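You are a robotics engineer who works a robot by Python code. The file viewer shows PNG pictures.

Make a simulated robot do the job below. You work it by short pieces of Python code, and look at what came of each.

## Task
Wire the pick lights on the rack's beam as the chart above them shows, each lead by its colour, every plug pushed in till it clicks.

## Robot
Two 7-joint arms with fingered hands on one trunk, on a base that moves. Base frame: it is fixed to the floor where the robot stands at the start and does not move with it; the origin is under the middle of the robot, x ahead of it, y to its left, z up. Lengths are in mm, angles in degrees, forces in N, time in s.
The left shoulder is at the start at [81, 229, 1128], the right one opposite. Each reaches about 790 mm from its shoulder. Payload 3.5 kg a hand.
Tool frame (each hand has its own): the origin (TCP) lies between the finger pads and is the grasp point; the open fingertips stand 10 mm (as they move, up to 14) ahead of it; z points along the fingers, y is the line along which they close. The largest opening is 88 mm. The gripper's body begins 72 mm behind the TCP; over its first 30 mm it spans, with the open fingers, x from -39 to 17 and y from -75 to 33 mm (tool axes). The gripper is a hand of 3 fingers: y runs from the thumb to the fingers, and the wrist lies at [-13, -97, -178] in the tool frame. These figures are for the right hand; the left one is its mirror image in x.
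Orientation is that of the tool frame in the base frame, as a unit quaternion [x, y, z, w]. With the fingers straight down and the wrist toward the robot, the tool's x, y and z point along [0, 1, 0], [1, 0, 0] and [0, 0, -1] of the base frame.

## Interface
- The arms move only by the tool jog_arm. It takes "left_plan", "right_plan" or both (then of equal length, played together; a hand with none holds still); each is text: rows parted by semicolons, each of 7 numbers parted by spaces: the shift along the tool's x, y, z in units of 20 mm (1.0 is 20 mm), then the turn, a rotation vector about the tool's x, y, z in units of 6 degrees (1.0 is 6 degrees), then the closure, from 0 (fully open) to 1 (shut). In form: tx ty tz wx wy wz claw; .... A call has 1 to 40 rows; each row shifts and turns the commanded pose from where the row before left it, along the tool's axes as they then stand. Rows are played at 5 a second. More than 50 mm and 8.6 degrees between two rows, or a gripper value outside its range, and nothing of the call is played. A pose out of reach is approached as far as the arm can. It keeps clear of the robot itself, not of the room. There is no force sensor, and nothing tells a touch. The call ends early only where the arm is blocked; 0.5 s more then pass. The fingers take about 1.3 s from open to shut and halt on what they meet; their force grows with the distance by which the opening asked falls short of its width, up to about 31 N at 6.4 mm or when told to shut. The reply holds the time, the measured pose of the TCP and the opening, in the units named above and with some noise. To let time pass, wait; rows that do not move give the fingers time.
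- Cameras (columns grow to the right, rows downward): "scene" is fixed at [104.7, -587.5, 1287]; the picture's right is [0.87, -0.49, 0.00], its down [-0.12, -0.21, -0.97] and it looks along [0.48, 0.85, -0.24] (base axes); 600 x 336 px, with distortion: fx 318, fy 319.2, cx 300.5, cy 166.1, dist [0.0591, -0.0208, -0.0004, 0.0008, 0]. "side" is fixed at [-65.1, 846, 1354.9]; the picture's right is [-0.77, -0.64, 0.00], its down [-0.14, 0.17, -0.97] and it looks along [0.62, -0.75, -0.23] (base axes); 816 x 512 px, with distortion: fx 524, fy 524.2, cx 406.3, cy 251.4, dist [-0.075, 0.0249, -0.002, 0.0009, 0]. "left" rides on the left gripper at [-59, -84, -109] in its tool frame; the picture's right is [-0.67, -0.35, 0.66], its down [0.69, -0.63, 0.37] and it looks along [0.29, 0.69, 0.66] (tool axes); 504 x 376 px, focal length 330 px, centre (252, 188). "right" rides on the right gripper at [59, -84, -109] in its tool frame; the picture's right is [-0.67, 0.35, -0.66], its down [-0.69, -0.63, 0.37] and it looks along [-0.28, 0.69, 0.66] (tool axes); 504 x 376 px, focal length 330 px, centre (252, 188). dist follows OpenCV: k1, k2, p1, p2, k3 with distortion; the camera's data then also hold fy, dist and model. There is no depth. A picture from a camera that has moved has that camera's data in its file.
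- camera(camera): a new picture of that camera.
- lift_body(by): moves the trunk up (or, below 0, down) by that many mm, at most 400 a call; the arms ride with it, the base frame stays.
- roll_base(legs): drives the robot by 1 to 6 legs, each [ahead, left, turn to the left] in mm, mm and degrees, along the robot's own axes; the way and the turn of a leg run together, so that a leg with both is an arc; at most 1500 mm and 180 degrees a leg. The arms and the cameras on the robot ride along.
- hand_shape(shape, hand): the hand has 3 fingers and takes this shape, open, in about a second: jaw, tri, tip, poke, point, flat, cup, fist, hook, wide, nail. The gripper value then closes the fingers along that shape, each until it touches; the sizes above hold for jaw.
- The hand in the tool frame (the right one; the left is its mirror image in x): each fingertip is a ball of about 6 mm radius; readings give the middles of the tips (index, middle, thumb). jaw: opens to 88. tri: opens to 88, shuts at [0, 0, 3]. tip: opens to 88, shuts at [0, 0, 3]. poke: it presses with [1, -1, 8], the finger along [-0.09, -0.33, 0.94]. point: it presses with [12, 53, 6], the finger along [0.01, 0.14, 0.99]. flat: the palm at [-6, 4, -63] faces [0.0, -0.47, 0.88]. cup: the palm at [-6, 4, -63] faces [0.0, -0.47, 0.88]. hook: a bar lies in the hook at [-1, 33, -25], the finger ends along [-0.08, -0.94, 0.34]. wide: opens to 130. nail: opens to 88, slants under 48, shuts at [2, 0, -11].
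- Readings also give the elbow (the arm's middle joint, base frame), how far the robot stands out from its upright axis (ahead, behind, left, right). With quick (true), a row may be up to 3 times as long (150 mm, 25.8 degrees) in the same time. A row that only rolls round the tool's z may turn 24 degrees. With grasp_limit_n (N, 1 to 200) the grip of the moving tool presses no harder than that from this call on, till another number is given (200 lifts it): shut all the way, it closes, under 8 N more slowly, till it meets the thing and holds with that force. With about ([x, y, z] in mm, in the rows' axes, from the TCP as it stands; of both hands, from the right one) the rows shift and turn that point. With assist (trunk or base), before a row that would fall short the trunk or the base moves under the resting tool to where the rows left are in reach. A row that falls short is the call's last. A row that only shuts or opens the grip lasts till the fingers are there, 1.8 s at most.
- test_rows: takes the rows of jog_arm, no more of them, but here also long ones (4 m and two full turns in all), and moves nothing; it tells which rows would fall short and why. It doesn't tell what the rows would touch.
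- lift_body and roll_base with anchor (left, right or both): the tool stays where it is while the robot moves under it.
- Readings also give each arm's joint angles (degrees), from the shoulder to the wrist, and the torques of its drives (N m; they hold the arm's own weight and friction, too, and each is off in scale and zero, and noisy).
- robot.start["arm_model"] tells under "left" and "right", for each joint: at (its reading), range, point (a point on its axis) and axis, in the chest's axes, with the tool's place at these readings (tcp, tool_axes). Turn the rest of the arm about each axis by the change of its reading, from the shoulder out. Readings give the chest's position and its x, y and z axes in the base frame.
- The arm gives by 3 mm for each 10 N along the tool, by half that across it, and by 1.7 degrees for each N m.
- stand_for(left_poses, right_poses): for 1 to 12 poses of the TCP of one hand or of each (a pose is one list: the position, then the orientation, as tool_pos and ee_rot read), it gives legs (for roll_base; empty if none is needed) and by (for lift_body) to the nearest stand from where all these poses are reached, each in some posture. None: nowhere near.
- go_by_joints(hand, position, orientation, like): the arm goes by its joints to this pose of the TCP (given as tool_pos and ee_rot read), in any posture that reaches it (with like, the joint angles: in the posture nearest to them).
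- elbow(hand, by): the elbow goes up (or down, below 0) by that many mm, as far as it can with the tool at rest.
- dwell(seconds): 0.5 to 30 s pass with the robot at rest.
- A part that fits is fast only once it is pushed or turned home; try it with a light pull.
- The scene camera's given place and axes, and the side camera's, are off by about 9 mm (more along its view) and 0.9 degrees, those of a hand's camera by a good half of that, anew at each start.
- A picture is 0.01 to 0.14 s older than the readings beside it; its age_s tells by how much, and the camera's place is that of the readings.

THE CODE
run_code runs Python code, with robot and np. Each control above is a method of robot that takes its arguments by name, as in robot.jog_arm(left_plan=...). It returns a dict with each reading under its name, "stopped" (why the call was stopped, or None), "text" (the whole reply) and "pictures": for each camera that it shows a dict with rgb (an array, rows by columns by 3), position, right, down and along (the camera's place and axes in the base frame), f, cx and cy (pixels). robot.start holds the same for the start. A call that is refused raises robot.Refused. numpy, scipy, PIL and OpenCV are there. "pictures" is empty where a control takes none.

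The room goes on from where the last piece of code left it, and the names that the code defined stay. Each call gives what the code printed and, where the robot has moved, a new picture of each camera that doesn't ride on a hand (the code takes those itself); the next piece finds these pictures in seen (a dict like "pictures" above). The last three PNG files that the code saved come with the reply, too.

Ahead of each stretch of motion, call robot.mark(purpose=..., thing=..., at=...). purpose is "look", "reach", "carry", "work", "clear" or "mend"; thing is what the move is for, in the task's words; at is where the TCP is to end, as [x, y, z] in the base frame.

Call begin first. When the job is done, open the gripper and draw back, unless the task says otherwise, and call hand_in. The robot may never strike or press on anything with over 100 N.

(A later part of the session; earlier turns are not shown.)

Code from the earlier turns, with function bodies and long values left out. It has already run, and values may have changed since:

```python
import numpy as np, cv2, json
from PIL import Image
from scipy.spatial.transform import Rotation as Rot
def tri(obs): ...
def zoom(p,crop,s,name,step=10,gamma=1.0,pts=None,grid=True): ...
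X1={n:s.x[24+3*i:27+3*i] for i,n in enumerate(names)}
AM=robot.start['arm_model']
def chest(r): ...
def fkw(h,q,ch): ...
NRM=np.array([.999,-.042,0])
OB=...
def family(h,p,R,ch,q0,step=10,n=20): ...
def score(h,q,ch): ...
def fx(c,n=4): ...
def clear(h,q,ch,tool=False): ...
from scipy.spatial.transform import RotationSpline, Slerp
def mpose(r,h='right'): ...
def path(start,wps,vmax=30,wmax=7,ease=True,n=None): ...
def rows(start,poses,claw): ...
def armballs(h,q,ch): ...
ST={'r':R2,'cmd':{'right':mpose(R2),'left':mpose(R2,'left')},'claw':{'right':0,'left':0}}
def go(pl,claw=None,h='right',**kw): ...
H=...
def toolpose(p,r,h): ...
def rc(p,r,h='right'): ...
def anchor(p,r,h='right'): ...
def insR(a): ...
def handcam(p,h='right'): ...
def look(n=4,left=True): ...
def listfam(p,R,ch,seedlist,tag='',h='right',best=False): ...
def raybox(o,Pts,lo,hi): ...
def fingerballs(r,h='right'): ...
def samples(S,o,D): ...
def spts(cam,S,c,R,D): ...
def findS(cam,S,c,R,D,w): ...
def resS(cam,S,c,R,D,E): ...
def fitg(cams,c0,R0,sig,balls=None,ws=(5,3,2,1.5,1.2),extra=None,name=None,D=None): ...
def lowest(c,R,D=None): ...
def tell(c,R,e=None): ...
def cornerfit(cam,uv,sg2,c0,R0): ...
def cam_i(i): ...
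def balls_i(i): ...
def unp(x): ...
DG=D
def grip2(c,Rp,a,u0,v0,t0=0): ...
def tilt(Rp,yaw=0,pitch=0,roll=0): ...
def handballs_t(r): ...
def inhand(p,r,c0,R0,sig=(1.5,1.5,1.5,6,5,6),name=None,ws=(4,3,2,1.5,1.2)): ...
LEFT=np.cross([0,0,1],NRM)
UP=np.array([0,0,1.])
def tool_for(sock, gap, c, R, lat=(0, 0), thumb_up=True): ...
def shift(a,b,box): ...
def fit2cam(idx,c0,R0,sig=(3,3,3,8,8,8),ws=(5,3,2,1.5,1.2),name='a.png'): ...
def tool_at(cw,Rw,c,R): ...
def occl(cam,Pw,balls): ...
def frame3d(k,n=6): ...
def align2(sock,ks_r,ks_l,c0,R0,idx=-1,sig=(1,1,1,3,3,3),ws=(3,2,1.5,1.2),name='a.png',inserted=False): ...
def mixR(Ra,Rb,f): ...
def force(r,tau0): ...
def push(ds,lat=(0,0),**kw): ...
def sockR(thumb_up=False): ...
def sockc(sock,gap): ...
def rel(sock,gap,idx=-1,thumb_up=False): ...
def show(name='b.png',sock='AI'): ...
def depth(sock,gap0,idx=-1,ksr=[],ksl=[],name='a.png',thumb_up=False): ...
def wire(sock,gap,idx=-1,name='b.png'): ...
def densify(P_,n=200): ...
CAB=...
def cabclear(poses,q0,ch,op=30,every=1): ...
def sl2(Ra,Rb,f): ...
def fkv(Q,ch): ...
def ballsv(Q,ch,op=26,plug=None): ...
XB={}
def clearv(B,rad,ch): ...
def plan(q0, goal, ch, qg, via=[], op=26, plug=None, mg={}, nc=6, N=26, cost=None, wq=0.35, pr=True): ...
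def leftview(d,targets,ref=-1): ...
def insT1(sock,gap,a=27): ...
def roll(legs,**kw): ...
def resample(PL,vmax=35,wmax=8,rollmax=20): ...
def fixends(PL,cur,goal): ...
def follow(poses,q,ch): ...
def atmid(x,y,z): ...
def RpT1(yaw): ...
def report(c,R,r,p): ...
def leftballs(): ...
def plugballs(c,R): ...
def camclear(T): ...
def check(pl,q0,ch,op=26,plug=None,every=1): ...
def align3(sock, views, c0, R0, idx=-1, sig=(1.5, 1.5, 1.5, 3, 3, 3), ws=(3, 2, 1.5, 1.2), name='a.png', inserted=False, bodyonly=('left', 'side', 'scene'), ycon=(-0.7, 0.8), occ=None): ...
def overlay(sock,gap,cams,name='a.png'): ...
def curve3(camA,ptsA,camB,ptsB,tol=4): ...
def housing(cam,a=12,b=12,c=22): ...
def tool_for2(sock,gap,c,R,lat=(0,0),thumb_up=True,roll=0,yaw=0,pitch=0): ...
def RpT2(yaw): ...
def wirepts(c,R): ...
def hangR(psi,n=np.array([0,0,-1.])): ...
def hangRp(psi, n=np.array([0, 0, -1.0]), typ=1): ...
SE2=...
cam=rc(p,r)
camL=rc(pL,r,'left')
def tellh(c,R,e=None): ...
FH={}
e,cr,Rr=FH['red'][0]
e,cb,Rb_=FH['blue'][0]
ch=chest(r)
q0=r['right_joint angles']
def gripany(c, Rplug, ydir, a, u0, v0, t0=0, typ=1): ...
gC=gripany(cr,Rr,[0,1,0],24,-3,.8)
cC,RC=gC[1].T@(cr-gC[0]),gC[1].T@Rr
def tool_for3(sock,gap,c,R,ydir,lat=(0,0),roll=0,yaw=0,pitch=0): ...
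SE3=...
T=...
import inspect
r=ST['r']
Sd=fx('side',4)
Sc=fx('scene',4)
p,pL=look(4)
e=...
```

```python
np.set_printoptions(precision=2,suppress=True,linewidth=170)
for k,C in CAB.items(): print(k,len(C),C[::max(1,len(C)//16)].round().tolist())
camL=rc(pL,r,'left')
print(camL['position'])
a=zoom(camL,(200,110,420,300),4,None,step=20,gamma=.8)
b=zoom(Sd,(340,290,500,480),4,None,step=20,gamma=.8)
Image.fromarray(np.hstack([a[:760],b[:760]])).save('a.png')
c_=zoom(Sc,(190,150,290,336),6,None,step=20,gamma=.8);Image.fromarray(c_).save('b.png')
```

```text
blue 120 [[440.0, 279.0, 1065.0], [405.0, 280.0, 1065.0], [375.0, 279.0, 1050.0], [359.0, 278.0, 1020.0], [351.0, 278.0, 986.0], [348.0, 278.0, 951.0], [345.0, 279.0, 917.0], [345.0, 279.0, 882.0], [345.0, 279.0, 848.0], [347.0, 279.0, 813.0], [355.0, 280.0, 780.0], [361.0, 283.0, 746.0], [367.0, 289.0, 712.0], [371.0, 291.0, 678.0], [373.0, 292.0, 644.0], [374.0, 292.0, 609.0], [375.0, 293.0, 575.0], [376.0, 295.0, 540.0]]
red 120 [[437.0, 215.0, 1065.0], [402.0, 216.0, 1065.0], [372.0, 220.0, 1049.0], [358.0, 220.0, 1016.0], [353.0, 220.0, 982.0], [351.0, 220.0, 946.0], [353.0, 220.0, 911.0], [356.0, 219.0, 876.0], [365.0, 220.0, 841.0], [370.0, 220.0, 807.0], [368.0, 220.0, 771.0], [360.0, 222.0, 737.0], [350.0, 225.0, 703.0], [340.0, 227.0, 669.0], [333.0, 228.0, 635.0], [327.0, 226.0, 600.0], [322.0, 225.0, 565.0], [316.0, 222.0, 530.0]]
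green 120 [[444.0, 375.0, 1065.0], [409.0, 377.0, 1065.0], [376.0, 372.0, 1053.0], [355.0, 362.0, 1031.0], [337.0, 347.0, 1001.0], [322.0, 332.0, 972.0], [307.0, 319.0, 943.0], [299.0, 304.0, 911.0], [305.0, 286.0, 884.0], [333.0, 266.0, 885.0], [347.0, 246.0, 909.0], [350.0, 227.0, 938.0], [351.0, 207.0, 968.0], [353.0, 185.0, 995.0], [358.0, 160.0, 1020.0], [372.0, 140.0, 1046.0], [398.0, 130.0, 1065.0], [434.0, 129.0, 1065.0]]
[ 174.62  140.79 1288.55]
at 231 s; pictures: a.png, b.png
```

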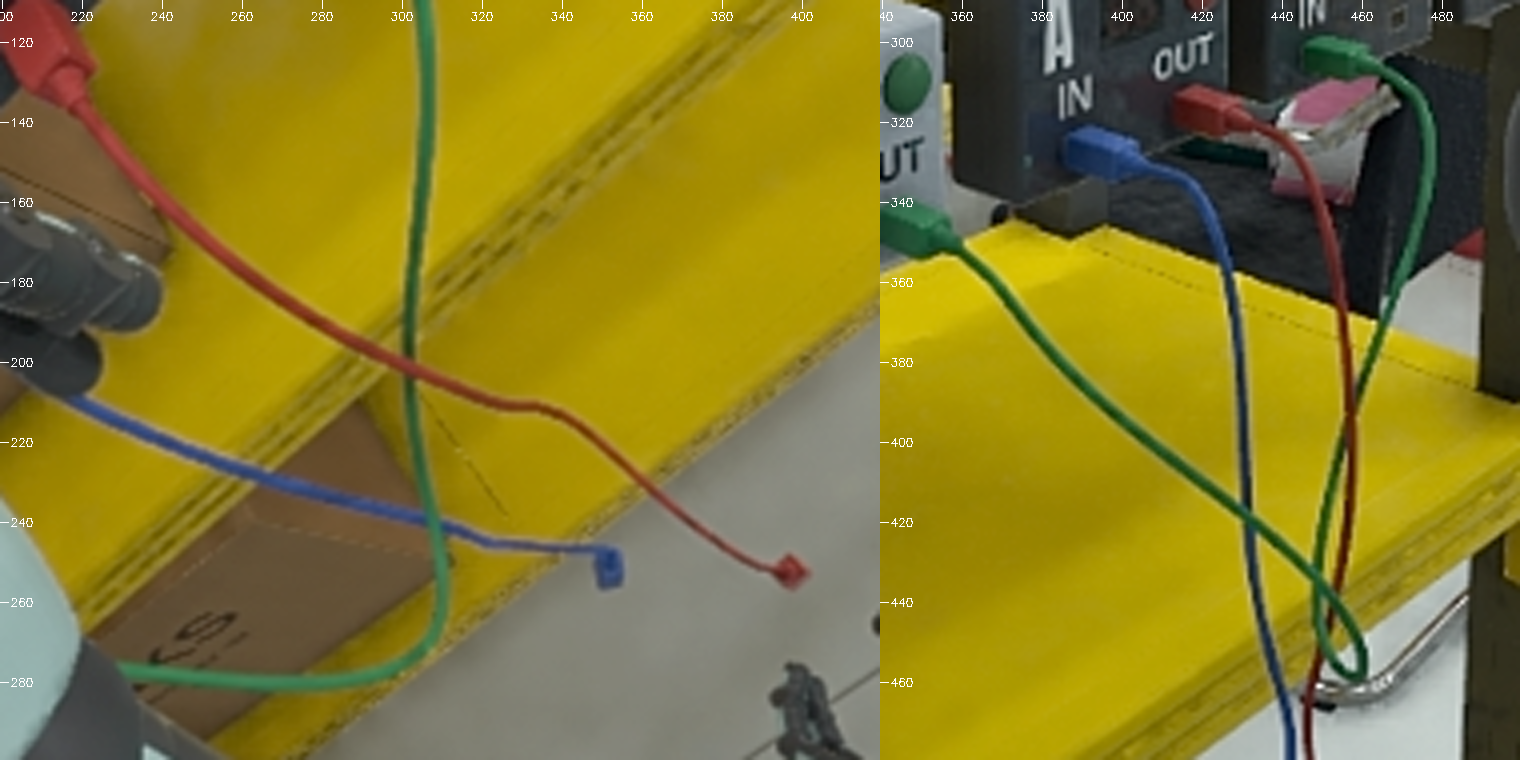

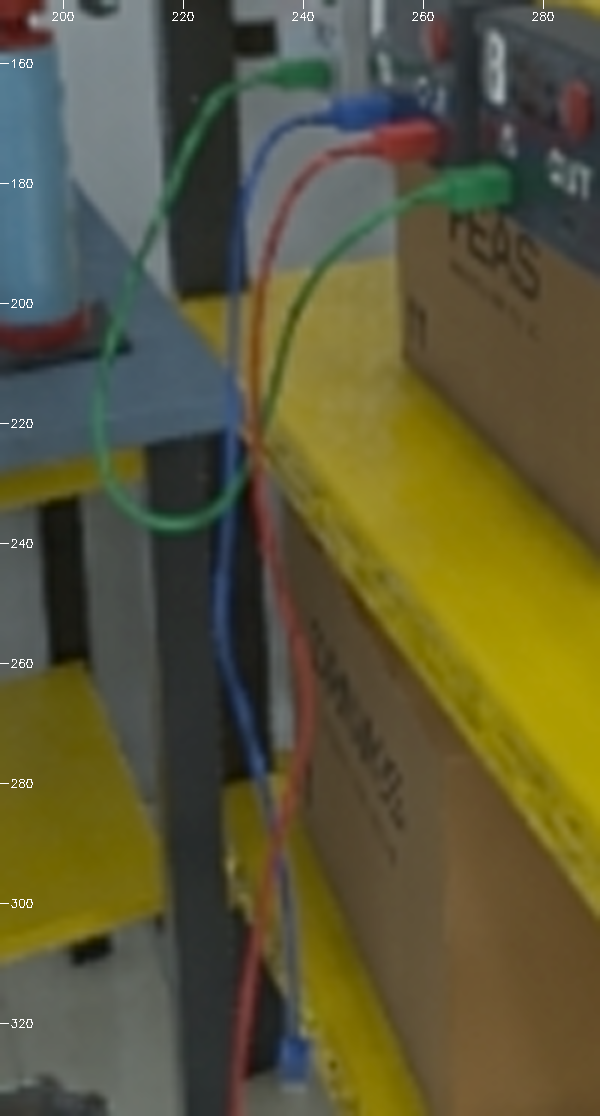

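```python
r=ST['r'];ch=chest(r);q0=np.array(r['right_joint angles']);cur=ST['cmd']['right']
for a_ in (24,28):
    g=gripany(cr,Rr,[0,1,0],a_,-3,.8);c_,R_=g[1].T@(cr-g[0]),g[1].T@Rr
    ft=np.array([[5,13.7,3.3],[-9,13.7,3.3],[0,-13.7,2.5]]);print(a_,'tips',((ft-c_)@R_).round(1).tolist())
    T=tool_for3('CI',22,c_,R_,LEFT);print(T[0].round(),T[1].round(2).tolist())
    for dy in (-120,-140):
      for dz in (0,):
        ch2=(ch[0]+[0,dy,dz],ch[1])
        F=family('right',*T,ch2,[40,30,-60,90,0,-30,40],step=12,n=8)
        for q in F[::2]: print('   ',dy,q.round(),fkw('right',q,ch2)[2][3].round(),round(score('right',q,ch2)))
```

```text
24 tips [[2.9, -2.6, -13.7], [-9.9, 3.1, -13.7], [-2.0, -1.3, 13.7]]
[ 378.  -19. 1062.] [[0.91, 0.04, 0.41], [-0.04, 1.0, -0.02], [-0.41, -0.0, 0.91]]
    -120 [ 127.   39. -108.  114.  -27. -104.   39.] [ 288. -357. 1056.] 60
    -120 [117.  41. -97. 114. -37. -92.  28.] [ 294. -379. 1013.] 59
    -120 [106.  41. -85. 114. -46. -79.  19.] [ 293. -393.  964.] 59
    -120 [ 96.  39. -73. 114. -54. -66.  10.] [ 286. -400.  913.] 60
    -120 [ 85.  35. -62. 114. -63. -53.   2.] [ 272. -396.  860.] 60
    -120 [ 76.  28. -51. 114. -71. -39.  -6.] [ 251. -380.  809.] 61
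    -120 [ 68.  20. -41. 113. -79. -24. -13.] [ 223. -354.  764.] 62
    -120 [ 61.  10. -32. 113. -88.  -9. -19.] [ 189. -317.  729.] 62
    -120 [  58.    5.  -29.  113. -102.   -2.  -12.] [ 172. -296.  718.] 56
    -140 [ 128.   35. -108.  111.  -24. -105.   39.] [ 290. -356. 1056.] 66
    -140 [118.  37. -97. 111. -35. -93.  28.] [ 297. -378. 1014.] 65
    -140 [108.  37. -86. 111. -45. -80.  19.] [ 297. -393.  965.] 65
    -140 [ 97.  36. -74. 111. -54. -67.  10.] [ 291. -400.  914.] 66
    -140 [ 87.  31. -63. 111. -62. -54.   2.] [ 277. -396.  861.] 66
    -140 [ 78.  25. -52. 111. -71. -40.  -6.] [ 255. -382.  810.] 67
    -140 [ 69.  17. -42. 110. -80. -25. -13.] [ 226. -356.  766.] 68
    -140 [ 62.   8. -34. 110. -91. -11. -17.] [ 192. -321.  733.] 61
    -140 [  59.    3.  -30.  110. -107.   -4.   -8.] [ 175. -302.  722.] 51
28 tips [[3.0, -2.9, -13.7], [-9.4, 3.7, -13.7], [-1.8, -1.2, 13.7]]
[ 378.  -19. 1062.] [[0.88, 0.04, 0.47], [-0.04, 1.0, -0.02], [-0.47, -0.0, 0.88]]
    -120 [ 128.   39. -107.  117.  -22. -104.   39.] [ 287. -357. 1061.] 55
    -120 [118.  41. -96. 117. -32. -93.  28.] [ 293. -379. 1017.] 55
    -120 [107.  41. -85. 117. -41. -80.  18.] [ 293. -393.  968.] 55
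    -120 [ 96.  39. -73. 117. -48. -68.   8.] [ 287. -399.  915.] 55
    -120 [ 86.  35. -62. 116. -55. -55.  -1.] [ 273. -395.  861.] 55
    -120 [ 76.  28. -51. 116. -61. -41. -11.] [ 252. -379.  810.] 56
    -120 [ 68.  20. -42. 115. -64. -27. -23.] [ 224. -353.  765.] 57
    -120 [ 62.  12. -35. 115. -62. -15. -39.] [ 196. -323.  735.] 58
    -120 [ 59.   7. -31. 115. -50.  -9. -57.] [ 180. -305.  722.] 58
    -140 [ 129.   35. -107.  113.  -20. -105.   39.] [ 288. -356. 1062.] 61
    -140 [119.  37. -97. 114. -30. -93.  28.] [ 296. -378. 1018.] 61
    -140 [108.  38. -85. 114. -39. -81.  18.] [ 297. -393.  969.] 61
    -140 [ 98.  36. -74. 114. -47. -69.   8.] [ 291. -399.  916.] 61
    -140 [ 87.  31. -63. 113. -55. -55.  -2.] [ 278. -395.  862.] 61
    -140 [ 78.  25. -52. 113. -61. -42. -12.] [ 256. -380.  811.] 62
    -140 [ 69.  17. -43. 112. -66. -27. -23.] [ 226. -355.  767.] 63
    -140 [ 63.   8. -35. 112. -65. -15. -38.] [ 196. -324.  736.] 63
    -140 [ 60.   3. -32. 112. -54.  -9. -56.] [ 178. -305.  724.] 53
at 231 s; pictures: none, as the robot has not moved
```

```python
gC=gripany(cr,Rr,[0,1,0],26,-3,.8);cC,RC=gC[1].T@(cr-gC[0]),gC[1].T@Rr
pre=(gC[0]-gC[1][:,2]*26,gC[1]);cur=ST['cmd']['right']
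pl=path(cur,[pre],vmax=28)
T=tool_for3('CI',60,cC,RC,LEFT);mid=(T[0]+[0,125,-20],T[1])
full=pl+[gC]+path(gC,[(gC[0]+[0,-10,90],mixR(gC[1],T[1],.15) if False else gC[1]),mid],vmax=45,wmax=8)
print(len(full));print(robot.test_rows(right_plan=rows(cur,full,.62))['text'][:900])
robot.mark(purpose='reach',thing='free plug of the red lead',at=gC[0].round().tolist())
r=go(pl,.62)
p,pL=look(4)
p0,r0,pL0=H[-2]
c1,R1,e=fitg([rc(p,r),rc(p0,r0),rc(pL,r,'left')],cr,Rr,np.array([3,3,3,5,5,5]),name='a.png');tellh(c1,R1,e)
c2,R2,e=fitg([rc(p,r)],cr,Rr,np.array([3,3,3,5,5,5]));tellh(c2,R2,e)
tp=toolpose(p,r,'right');print('meas-cmd',tp[0]-ST['cmd']['right'][0])
```

```text
21
every row is in reach
right fingertips at the last pose, as now bent (base frame): [[347.0, 130.0, 1045.0], [334.0, 131.0, 1050.0], [340.0, 85.0, 1045.0]]
t 232.2 stopped None pos [302.2, 227.8, 510.2] open 32.2 elb [192.5, -108.3, 757.1] 
  q [76.3, -2.5, -110.3, 69.4, -12.3, -70.8, 63.4] tau [9.58, -3.2, 3.69, 2.02, -0.29, -0.26, -0.01] chest [-61.7, 26.9, 968.0] [-67.0, 388.0] {"right joints allow a turn about the tool's z of": [40.0, -50.0]}
  meas-cmd [1.52 1.58 1.3 ] [-0.06 -0.09 -0.19]
  c [327.1 227.7 496.2] n [ 0.    0.02 -1.  ] t heading 2.4 0.27644562054437305
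  c [325.4 226.5 496.3] n [-0.03  0.01 -1.  ] t heading 177.9 0.2898578488575607
meas-cmd [0.36 1.78 1.67]
at 232 s; pictures: scene, side
```

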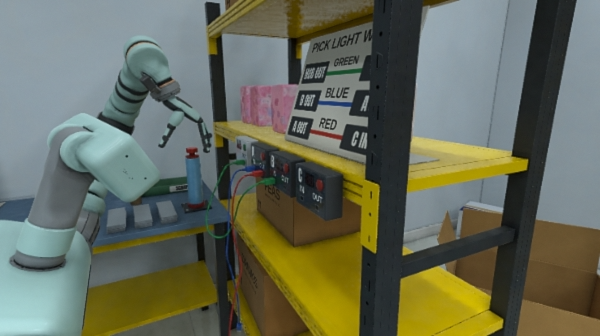

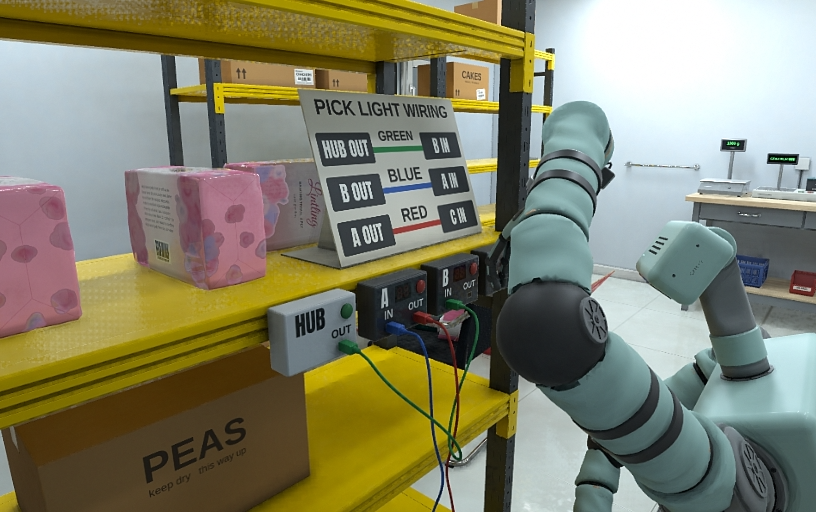

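View a.png

```text
The path a.png is not an absolute path, it should start with `/`. Maybe you meant /a.png?
```

```python
c1,R1,e=fitg([rc(p,r),rc(p0,r0)],cr,Rr,np.array([3,3,3,5,5,5]),name='a.png');tellh(c1,R1,e)
p_,pL_=look(4)
c2,R2,e=fitg([rc(p_,r)],c1,R1,np.array([2,2,2,4,4,4]),name='b.png');tellh(c2,R2,e)
print(toolpose(p_,r,'right')[0],ST['cmd']['right'][0],mpose(r,'right')[0])
Image.fromarray(cv2.resize(p_['rgb'],None,fx=2,fy=2,interpolation=cv2.INTER_CUBIC)).save('c.png')
```

```text
c [327.1 227.7 496.2] n [-0.01  0.01 -1.  ] t heading 1.9 0.2577328356726878
  c [325.6 226.6 496.3] n [-0.03  0.01 -1.  ] t heading 178.4 0.28253266918399217
[301.04 227.99 510.57] [300.68 226.22 508.9 ] [302.2 227.8 510.2]
at 232 s; pictures: a.png, b.png, c.png
```

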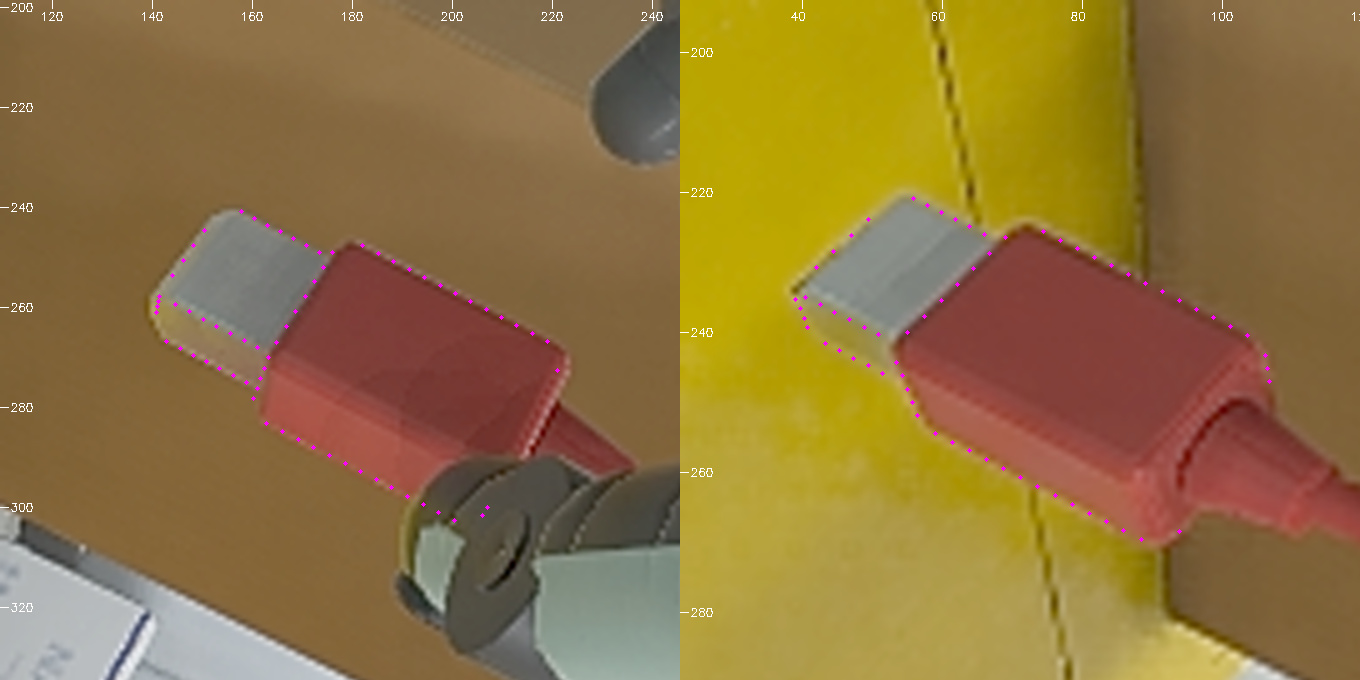

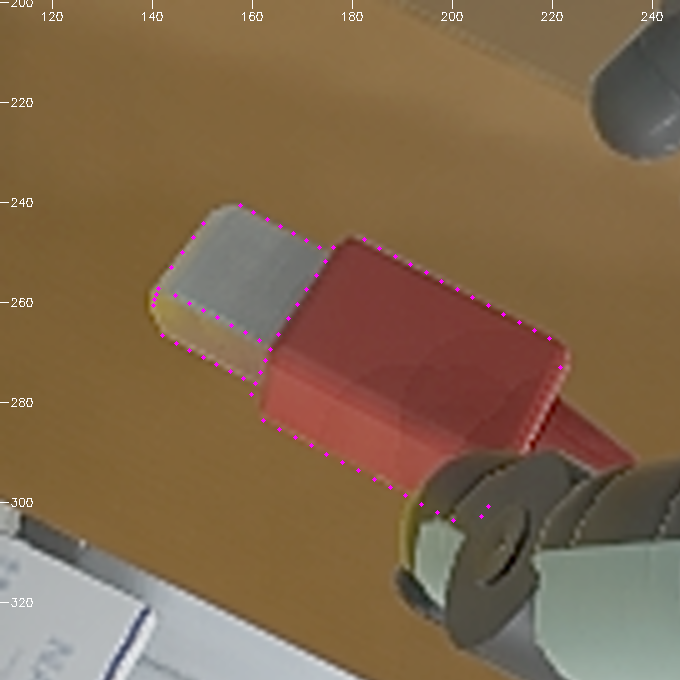

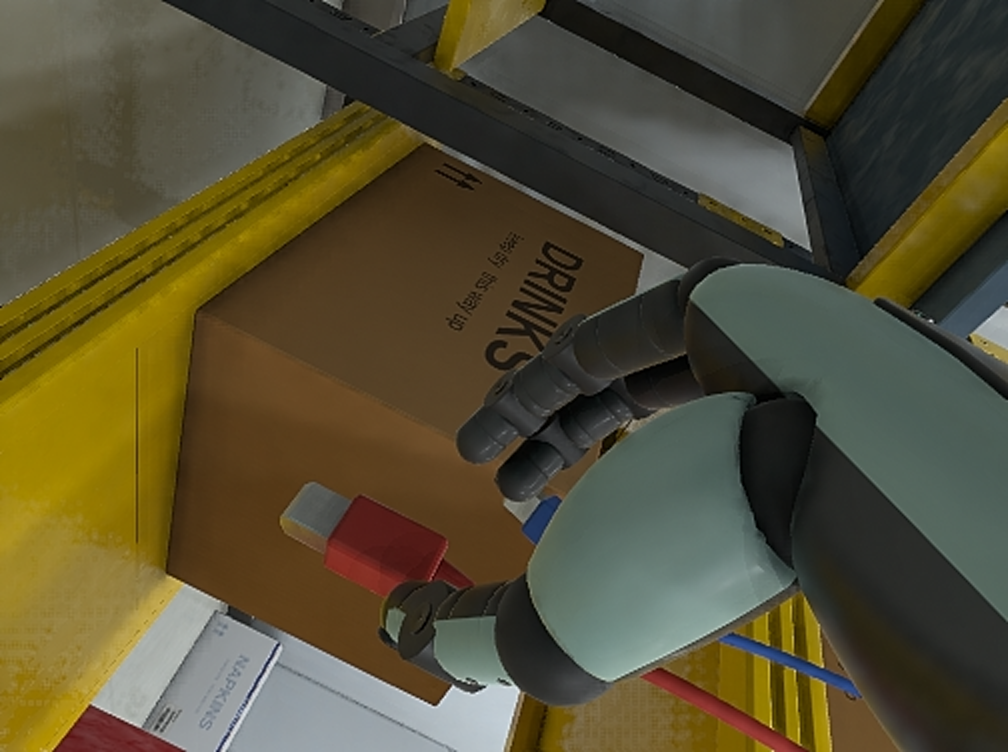

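```python
cr=np.array([326.7,227.4,496.2]);Rr=hangR(1.2,np.array([-.005,.012,-1]))
gC=gripany(cr,Rr,[0,1,0],26,-2.8,.6);cC,RC=gC[1].T@(cr-gC[0]),gC[1].T@Rr
anchor(p_,r)
pl=path(ST['cmd']['right'],[gC],vmax=13)
r=go(pl,.68)
p,pL=look(4)
c1,R1,e=fitg([rc(p,r)],cr,Rr,np.array([.8,.8,.8,2,2,2]),name='a.png',balls=(lambda B,tp:np.c_[B[:,:3]@tp[1].T+tp[0],B[:,3]])(fingerballs(r),toolpose(p,r,'right')));tellh(c1,R1,e)
tp=toolpose(p,r,'right');ft=np.array(r['right_fingertips'])@tp[1].T+tp[0];print('tips u,t,v',((ft-c1)@R1).round(1).tolist(),((ft-cr)@Rr).round(1).tolist())
```

```text
t 233.0 stopped None pos [322.4, 226.8, 497.8] open 29.2 elb [186.5, -117.0, 746.2] 
  q [72.5, -2.3, -103.9, 63.6, -16.6, -62.2, 57.2] tau [9.75, -2.7, 3.39, 1.98, -0.31, -0.23, 0.03] chest [-62.1, 26.9, 968.5] [-67.0, 388.0] {"right joints allow a turn about the tool's z of": [40.0, -50.0]}
  meas-cmd [-1.02 -0.5  -1.22] [ 0.17 -0.13  0.01]
  c [324.8 227.1 495.9] n [-0.01 -0.   -1.  ] t heading 2.0 0.33615792744495704
tips u,t,v [[3.6, -3.1, -19.6], [-8.4, 3.9, -19.5], [-1.1, -1.6, 19.8]] [[4.1, -5.3, -19.3], [-7.8, 1.7, -19.4], [-1.1, -3.3, 20.0]]
at 233 s; pictures: scene, side, a.png
```

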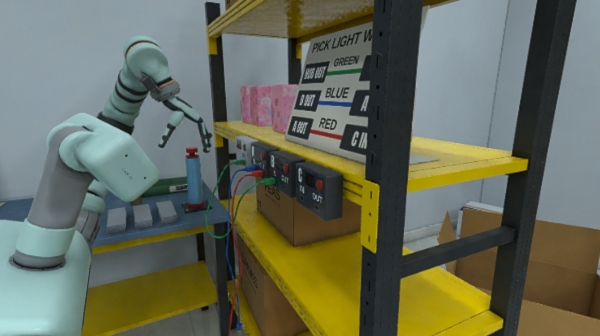

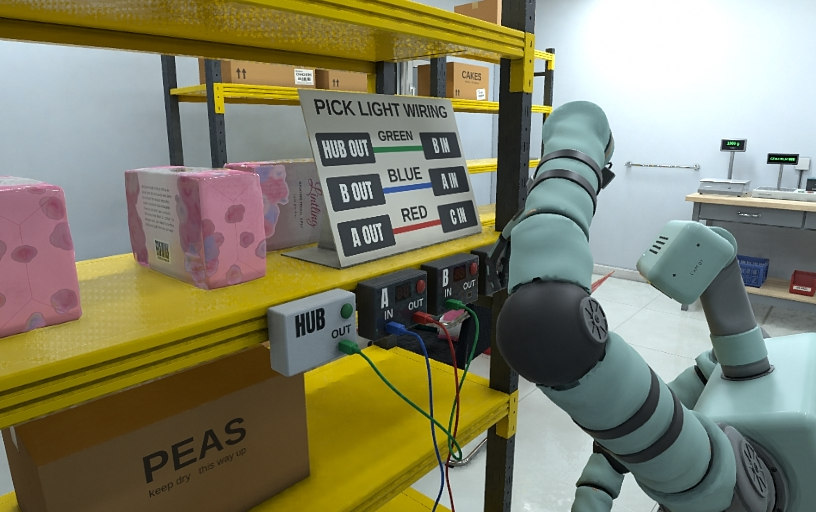

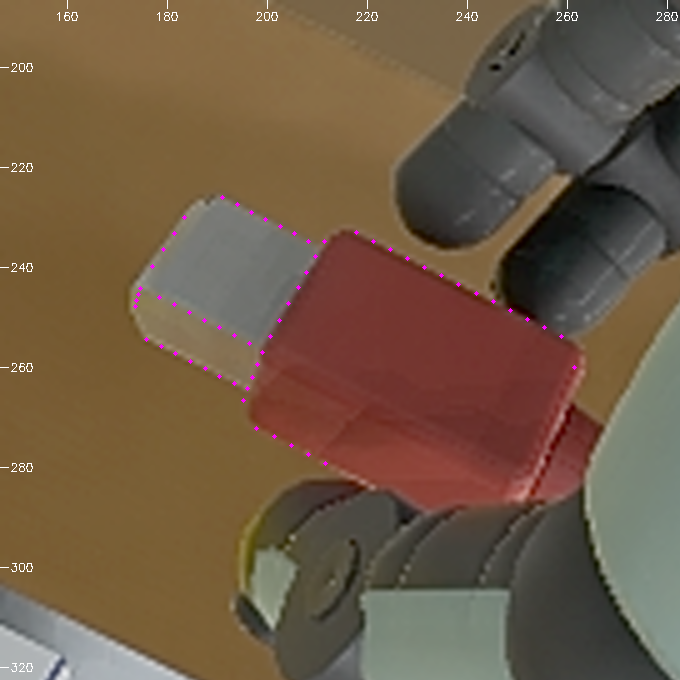

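```python
cur=ST['cmd']['right']
g=(cur[0]+np.array([.8,.2,.6]),cur[1])
r=go([g,g],[.72,1],grasp_limit_n=15)
p,pL=look(4)
def inhandw(p,r,c0,R0,sig=(1.5,1.5,1.5,6,5,6),name=None,ws=(4,3,2,1.5,1.2)):
    ft=np.array(r['right_fingertips']);ym=((ft[0,1]+ft[1,1])/2+ft[2,1])/2+.4
    c,R,e=fitg([handcam(p)],c0,R0,np.array(sig),balls=fingerballs(r),extra=lambda c,R:[(R[:,2]@(np.array([0,ym,3])-c))/.15],name=name,ws=ws)
    n=R[:,0];print('  in hand c',c,'lean %.1f yaw %.1f roll %.1f'%(np.degrees(np.arctan2(n[2],abs(n[0]))),np.degrees(np.arcsin(n[1])),np.degrees(np.arcsin(R[1,1]))),'tips',((ft-c)@R).round(1).tolist(),round(e,2))
    return c,R
c,R=inhandw(p,r,cC,RC,name='a.png');print(r['right_fingertips'],r['right_opening'])
Image.fromarray(cv2.resize(p['rgb'],None,fx=2,fy=2,interpolation=cv2.INTER_CUBIC)).save('c.png')
```

```text
t 234.5 stopped None pos [325.1, 226.8, 499.5] open 12.2 elb [185.0, -115.6, 743.0] 
  q [71.8, -1.9, -102.2, 63.9, -17.6, -61.3, 55.3] tau [9.26, -3.33, 3.44, 2.15, -0.33, -0.27, 0.01] chest [-61.9, 26.9, 968.0] [-67.0, 388.0] {"right joints allow a turn about the tool's z of": [40.0, -60.0]}
  meas-cmd [ 0.88 -0.7  -0.12] [ 0.14 -0.03 -0.15]
  in hand c [ 1.91 -1.42  3.04] lean 25.4 yaw -0.6 roll -2.1 tips [[2.9, -1.8, -11.3], [-9.8, 4.4, -12.5], [-1.4, 0.1, 12.7]] 0.32
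[[5.2, 9.9, 3.1], [-8.9, 11.0, 3.3], [0.7, -14.1, 2.0]] 12.2
at 234 s; pictures: scene, side, a.png, c.png
```

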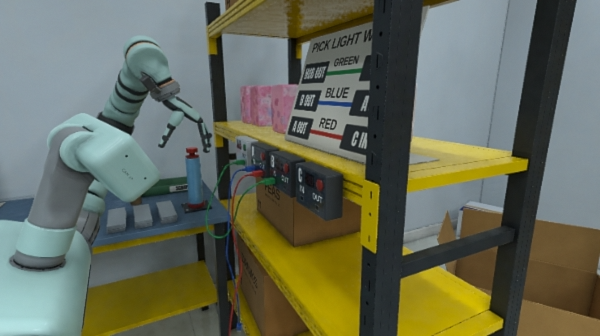

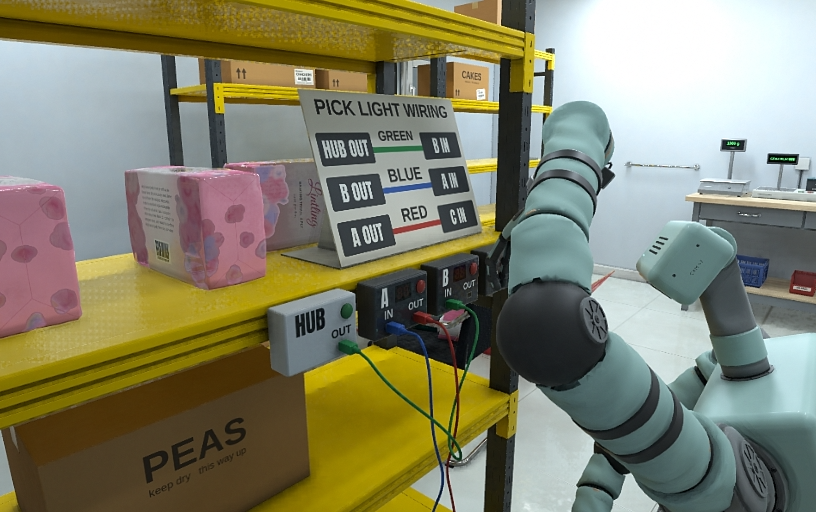

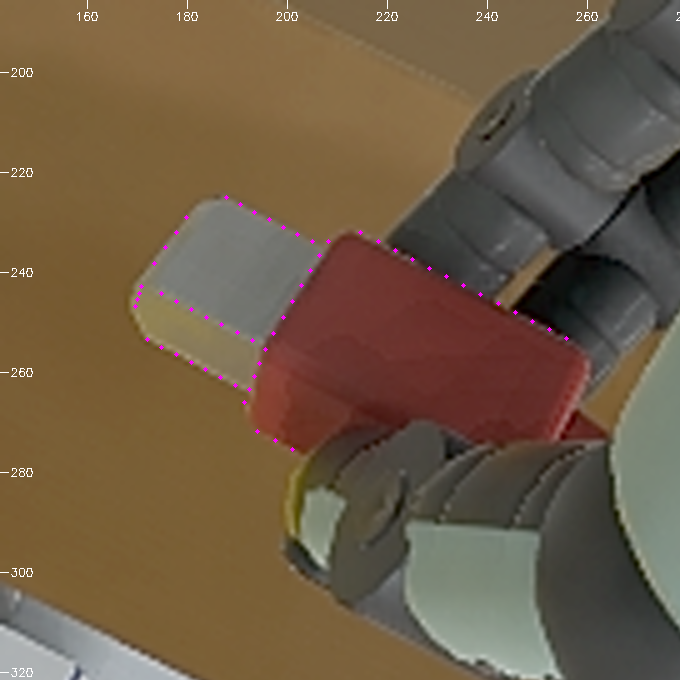

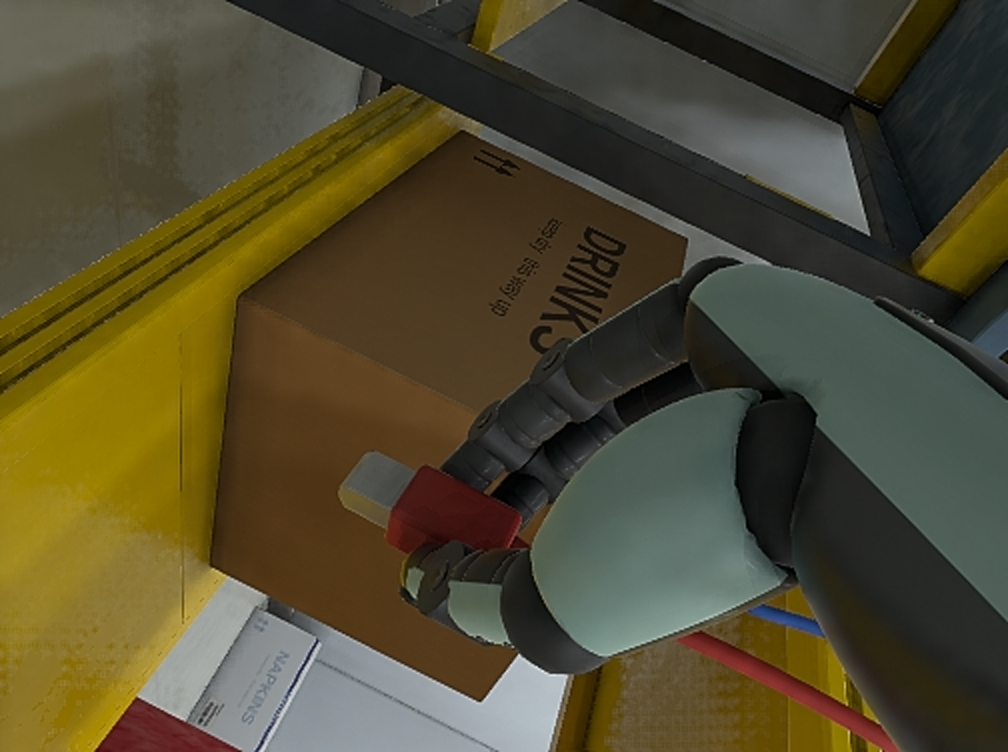

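```python
cG,RG=c,R
T=tool_for3('CI',22,cG,RG,LEFT);print(T[0].round(1),T[1].round(2).tolist())
cur=ST['cmd']['right'];ch=chest(r);q0=np.array(r['right_joint angles'])
def slerpR(A,B,f): return Slerp([0,1],Rot.from_matrix([A,B]))(f).as_matrix()
wps=[(np.array([320,200,570.]),slerpR(cur[1],T[1],.06)),(np.array([305,135,750.]),slerpR(cur[1],T[1],.42)),(np.array([305,100,1005.]),slerpR(cur[1],T[1],.97))]
pl=path(cur,wps,vmax=38,wmax=7);print(len(pl))
CABr=CAB.pop('red')
XB['left']=leftballs()
check(pl,q0,ch,op=14,plug=plugballs(cG,RG),every=2)
print(robot.test_rows(right_plan=rows(cur,pl,1))['text'][:600])
```

```text
[ 377.9  -17.8 1063.5] [[0.9, 0.03, 0.43], [-0.04, 1.0, 0.02], [-0.43, -0.04, 0.9]]
16
0 [323. 220. 518.] [  72.    0. -101.   69.  -16.  -65.   53.] e0 elb [ 194. -129.  747.] [('blue', 73), ('trunk', 113), ('drinks', 163)]
2 [319. 194. 587.] [ 74.   9. -98.  89. -13. -77.  46.] e0 elb [ 216. -167.  758.] [('blue', 93), ('trunk', 132), ('drinks', 166)]
4 [312. 166. 654.] [ 75.  15. -98. 102. -16. -89.  41.] e0 elb [ 227. -194.  767.] [('blue', 119), ('trunk', 144), ('lower', 152)]
6 [306. 142. 723.] [ 78.  19. -99. 112. -19. -97.  35.] e0 elb [ 241. -213.  783.] [('blue', 132), ('trunk', 137), ('lower', 142)]
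8 [305. 126. 793.] [  83.   23.  -99.  119.  -23. -102.   30.] e0 elb [ 259. -222.  812.] [('trunk', 130), ('post', 135), ('blue', 138)]
10 [305. 114. 862.] [  91.   27.  -99.  123.  -27. -105.   25.] e0 elb [ 278. -230.  853.] [('post', 115), ('green', 123), ('trunk', 132)]
12 [305. 104. 931.] [ 100.   31. -100.  127.  -30. -105.   21.] e0 elb [ 293. -239.  905.] [('green', 95), ('post', 100), ('trunk', 141)]
14 [305. 100. 993.] [ 109.   36. -100.  127.  -33. -102.   19.] e0 elb [ 299. -246.  959.] [('green', 65), ('post', 95), ('units', 112)]
15 [ 305.  100. 1005.] [ 110.   36. -100.  127.  -34. -102.   18.] e0 elb [ 299. -248.  970.] [('green', 61), ('post', 95), ('units', 107)]
every row is in reach
right fingertips at the last pose, as now bent (base frame): [[312.0, 108.0, 1004.0], [300.0, 109.0, 1011.0], [308.0, 84.0, 1006.0]]
at 234 s; pictures: scene, side
```

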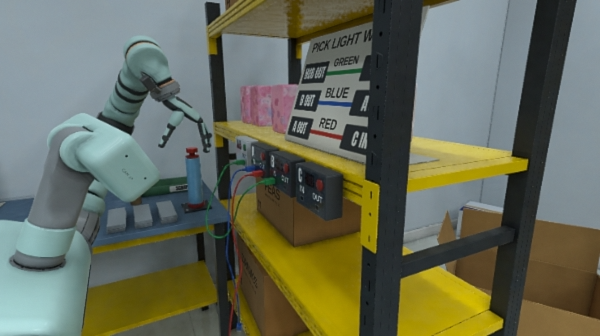

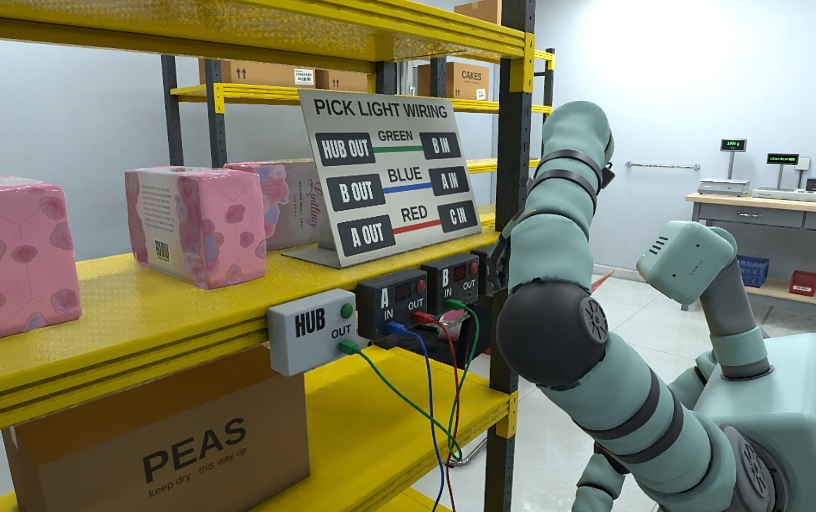

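```python
robot.mark(purpose='carry',thing='red lead plug to C IN',at=T[0].round().tolist())
r=go(pl,1)
p,pL=look(3)
c,R=inhandw(p,r,cG,RG,name='a.png')
Image.fromarray(np.hstack([cv2.resize(p['rgb'],None,fx=1.8,fy=1.8,interpolation=cv2.INTER_CUBIC),cv2.resize(pL['rgb'],None,fx=1.8,fy=1.8,interpolation=cv2.INTER_CUBIC)])).save('b.png')
for dy in (-110,-125,-140):
    print(dy,leftview(np.array([0,dy,0.]),{'CI':X1['CI'],'plug':sockc('CI',22),'BO':X1['BO']})[0])
```

```text
t 238.1 stopped None pos [305.2, 98.5, 1003.9] open 11.0 elb [295.3, -252.5, 962.6] 
  q [108.6, 37.1, -98.4, 127.3, -35.5, -100.0, 17.1] tau [11.97, 2.5, 4.97, 0.69, -0.4, -0.43, -0.01] chest [-61.5, 28.1, 968.8] [-67.0, 388.0] {"right joints allow a turn about the tool's z of": [120.0, -230.0]}
  meas-cmd [ 0.2 -1.5 -1.1] [ 0.29 -0.02  0.02]
  in hand c [ 2.39 -1.11  3.62] lean 25.1 yaw -1.7 roll -2.1 tips [[2.9, -3.3, -11.0], [-10.0, 3.0, -11.3], [-1.4, -0.6, 12.0]] 0.36
-110 {'CI': ([299.0, 16.0], True, 341), 'plug': ([329.0, 40.0], True, 308), 'BO': ([235.0, 87.0], True, 342)}
-125 {'CI': ([288.0, 29.0], True, 339), 'plug': ([315.0, 55.0], True, 306), 'BO': ([225.0, 98.0], True, 343)}
-140 {'CI': ([276.0, 42.0], True, 338), 'plug': ([303.0, 69.0], True, 304), 'BO': ([216.0, 109.0], True, 346)}
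at 238 s; pictures: scene, side, a.png, b.png
```

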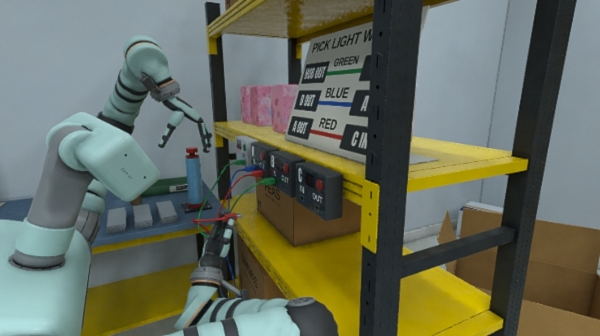

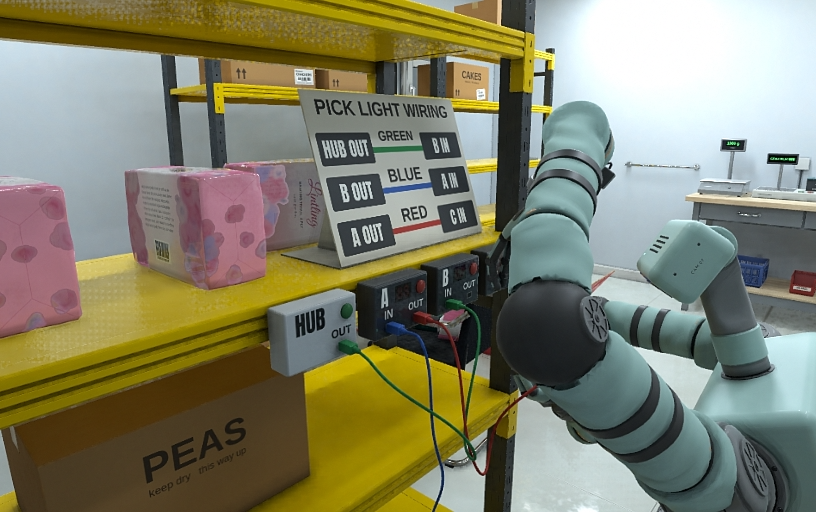

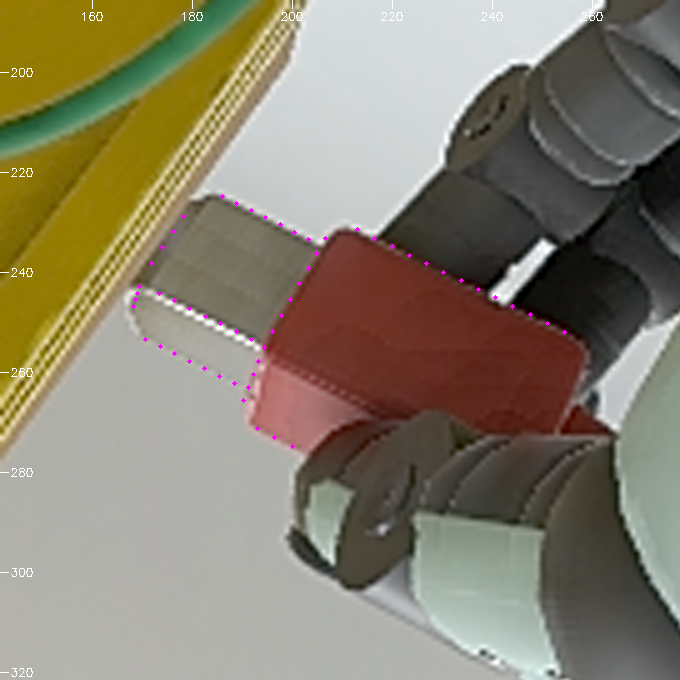

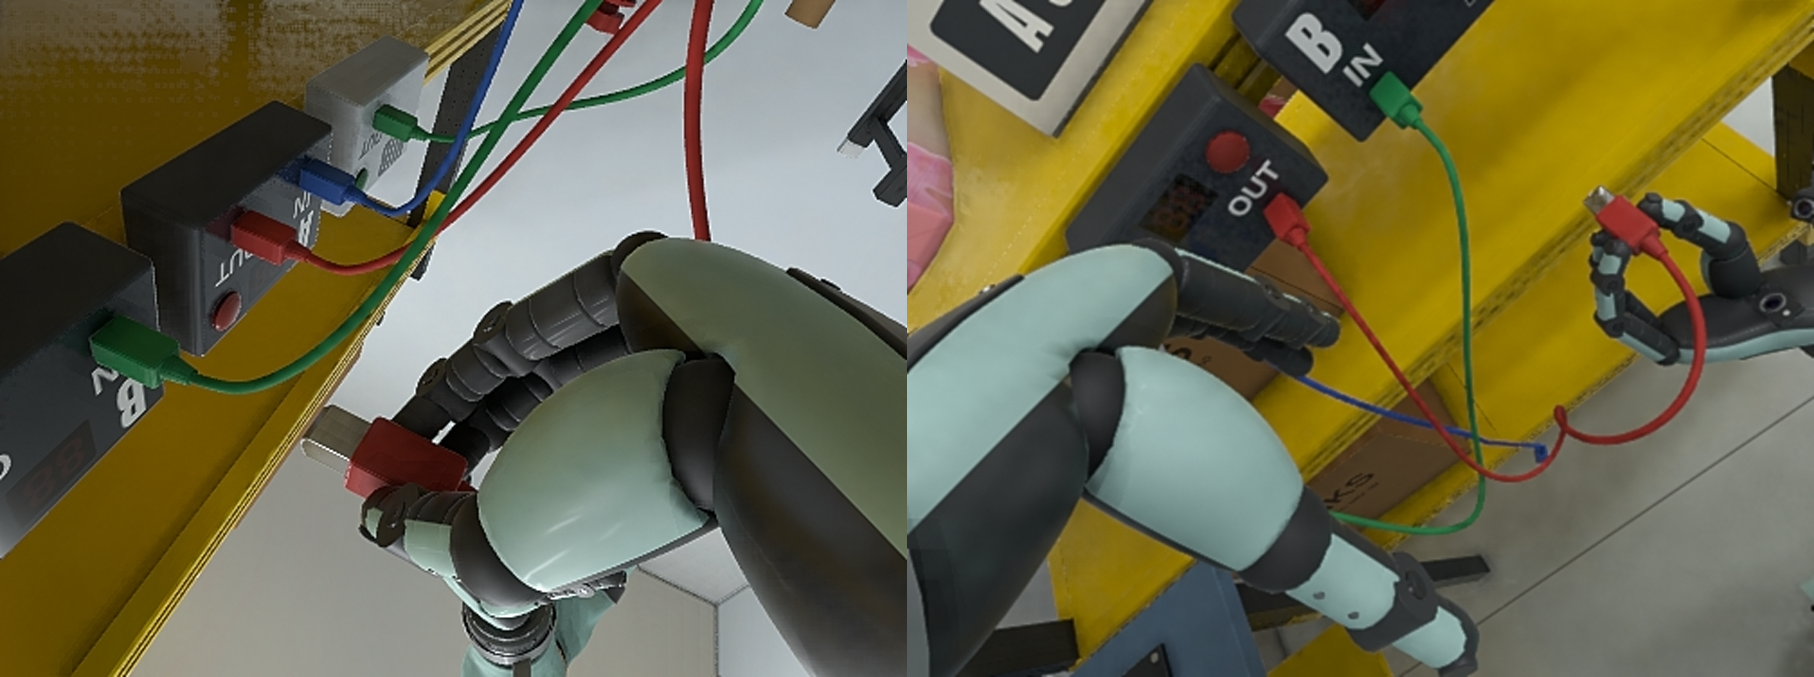

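```python
cG,RG=c,R
r=roll([[0,-130,0]])
p,pL=look(3)
T=tool_for3('CI',22,cG,RG,LEFT);cur=ST['cmd']['right']
pl=path(cur,[T],vmax=24);XB['left']=leftballs()
check(pl,np.array(r['right_joint angles']),chest(r),op=14,plug=plugballs(cG,RG),every=2)
print(robot.test_rows(right_plan=rows(cur,pl,1))['text'][:600])
Image.fromarray(np.hstack([cv2.resize(p['rgb'],None,fx=1.8,fy=1.8,interpolation=cv2.INTER_CUBIC),cv2.resize(pL['rgb'],None,fx=1.8,fy=1.8,interpolation=cv2.INTER_CUBIC)])).save('b.png')
Sd=fx('side',6)
t,c,R=align3('CI',{'right':(None,[]),'left':(None,['CI','BO']),'side':(Sd,['CI','BO'])},cG,RG,ycon=(cG[1],.8),ws=(4,3,2,1.5,1.2))
```

```text
base [-152.4, -100.6, -0.2] None
t 239.2 stopped None pos [306.8, -37.0, 1002.9] open 11.0 elb [295.1, -383.3, 965.8] 
  q [108.7, 36.9, -98.3, 127.1, -35.3, -99.9, 17.0] tau [12.66, 1.52, 5.56, 0.61, -0.28, -0.26, -0.06] chest [-62.6, -109.4, 968.7] [-68.0, 387.0] {}
  meas-cmd [ 1.31 -2.54 -0.66] [0.13 0.08 0.02]
0 [ 314.  -33. 1011.] [110.  37. -98. 125. -35. -98.  18.] e0 elb [ 298. -386.  967.] [('units', 91), ('post', 122), ('left', 139)]
2 [ 344.  -26. 1036.] [114.  39. -97. 120. -35. -93.  22.] e0 elb [ 297. -389.  992.] [('units', 54), ('post', 93), ('upper', 101)]
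4 [ 372.  -19. 1059.] [117.  39. -96. 115. -36. -88.  26.] e0 elb [ 295. -389. 1010.] [('units', 27), ('upper', 67), ('post', 70)]
5 [ 377.  -18. 1063.] [118.  40. -96. 113. -36. -87.  27.] e0 elb [ 295. -388. 1014.] [('units', 21), ('upper', 60), ('post', 66)]
every row is in reach
right fingertips at the last pose, as now bent (base frame): [[384.0, -5.0, 1063.0], [371.0, -5.0, 1069.0], [378.0, -28.0, 1065.0]]
  in hand c [ 2.59 -1.24  3.36] lean 27.5 yaw 0.7 roll -87.8
  tip to socket: gap 92.67 left -16.99 up -60.33 | nose left 1.50 up -0.56 deg, roll -0.40 dx [0.18 1.85 0.04] [ 1.13  1.99 -0.32] [-0.04  0.17  0.    0.  ] rms 0.55
at 240 s; pictures: scene, side, b.png, a.png
```

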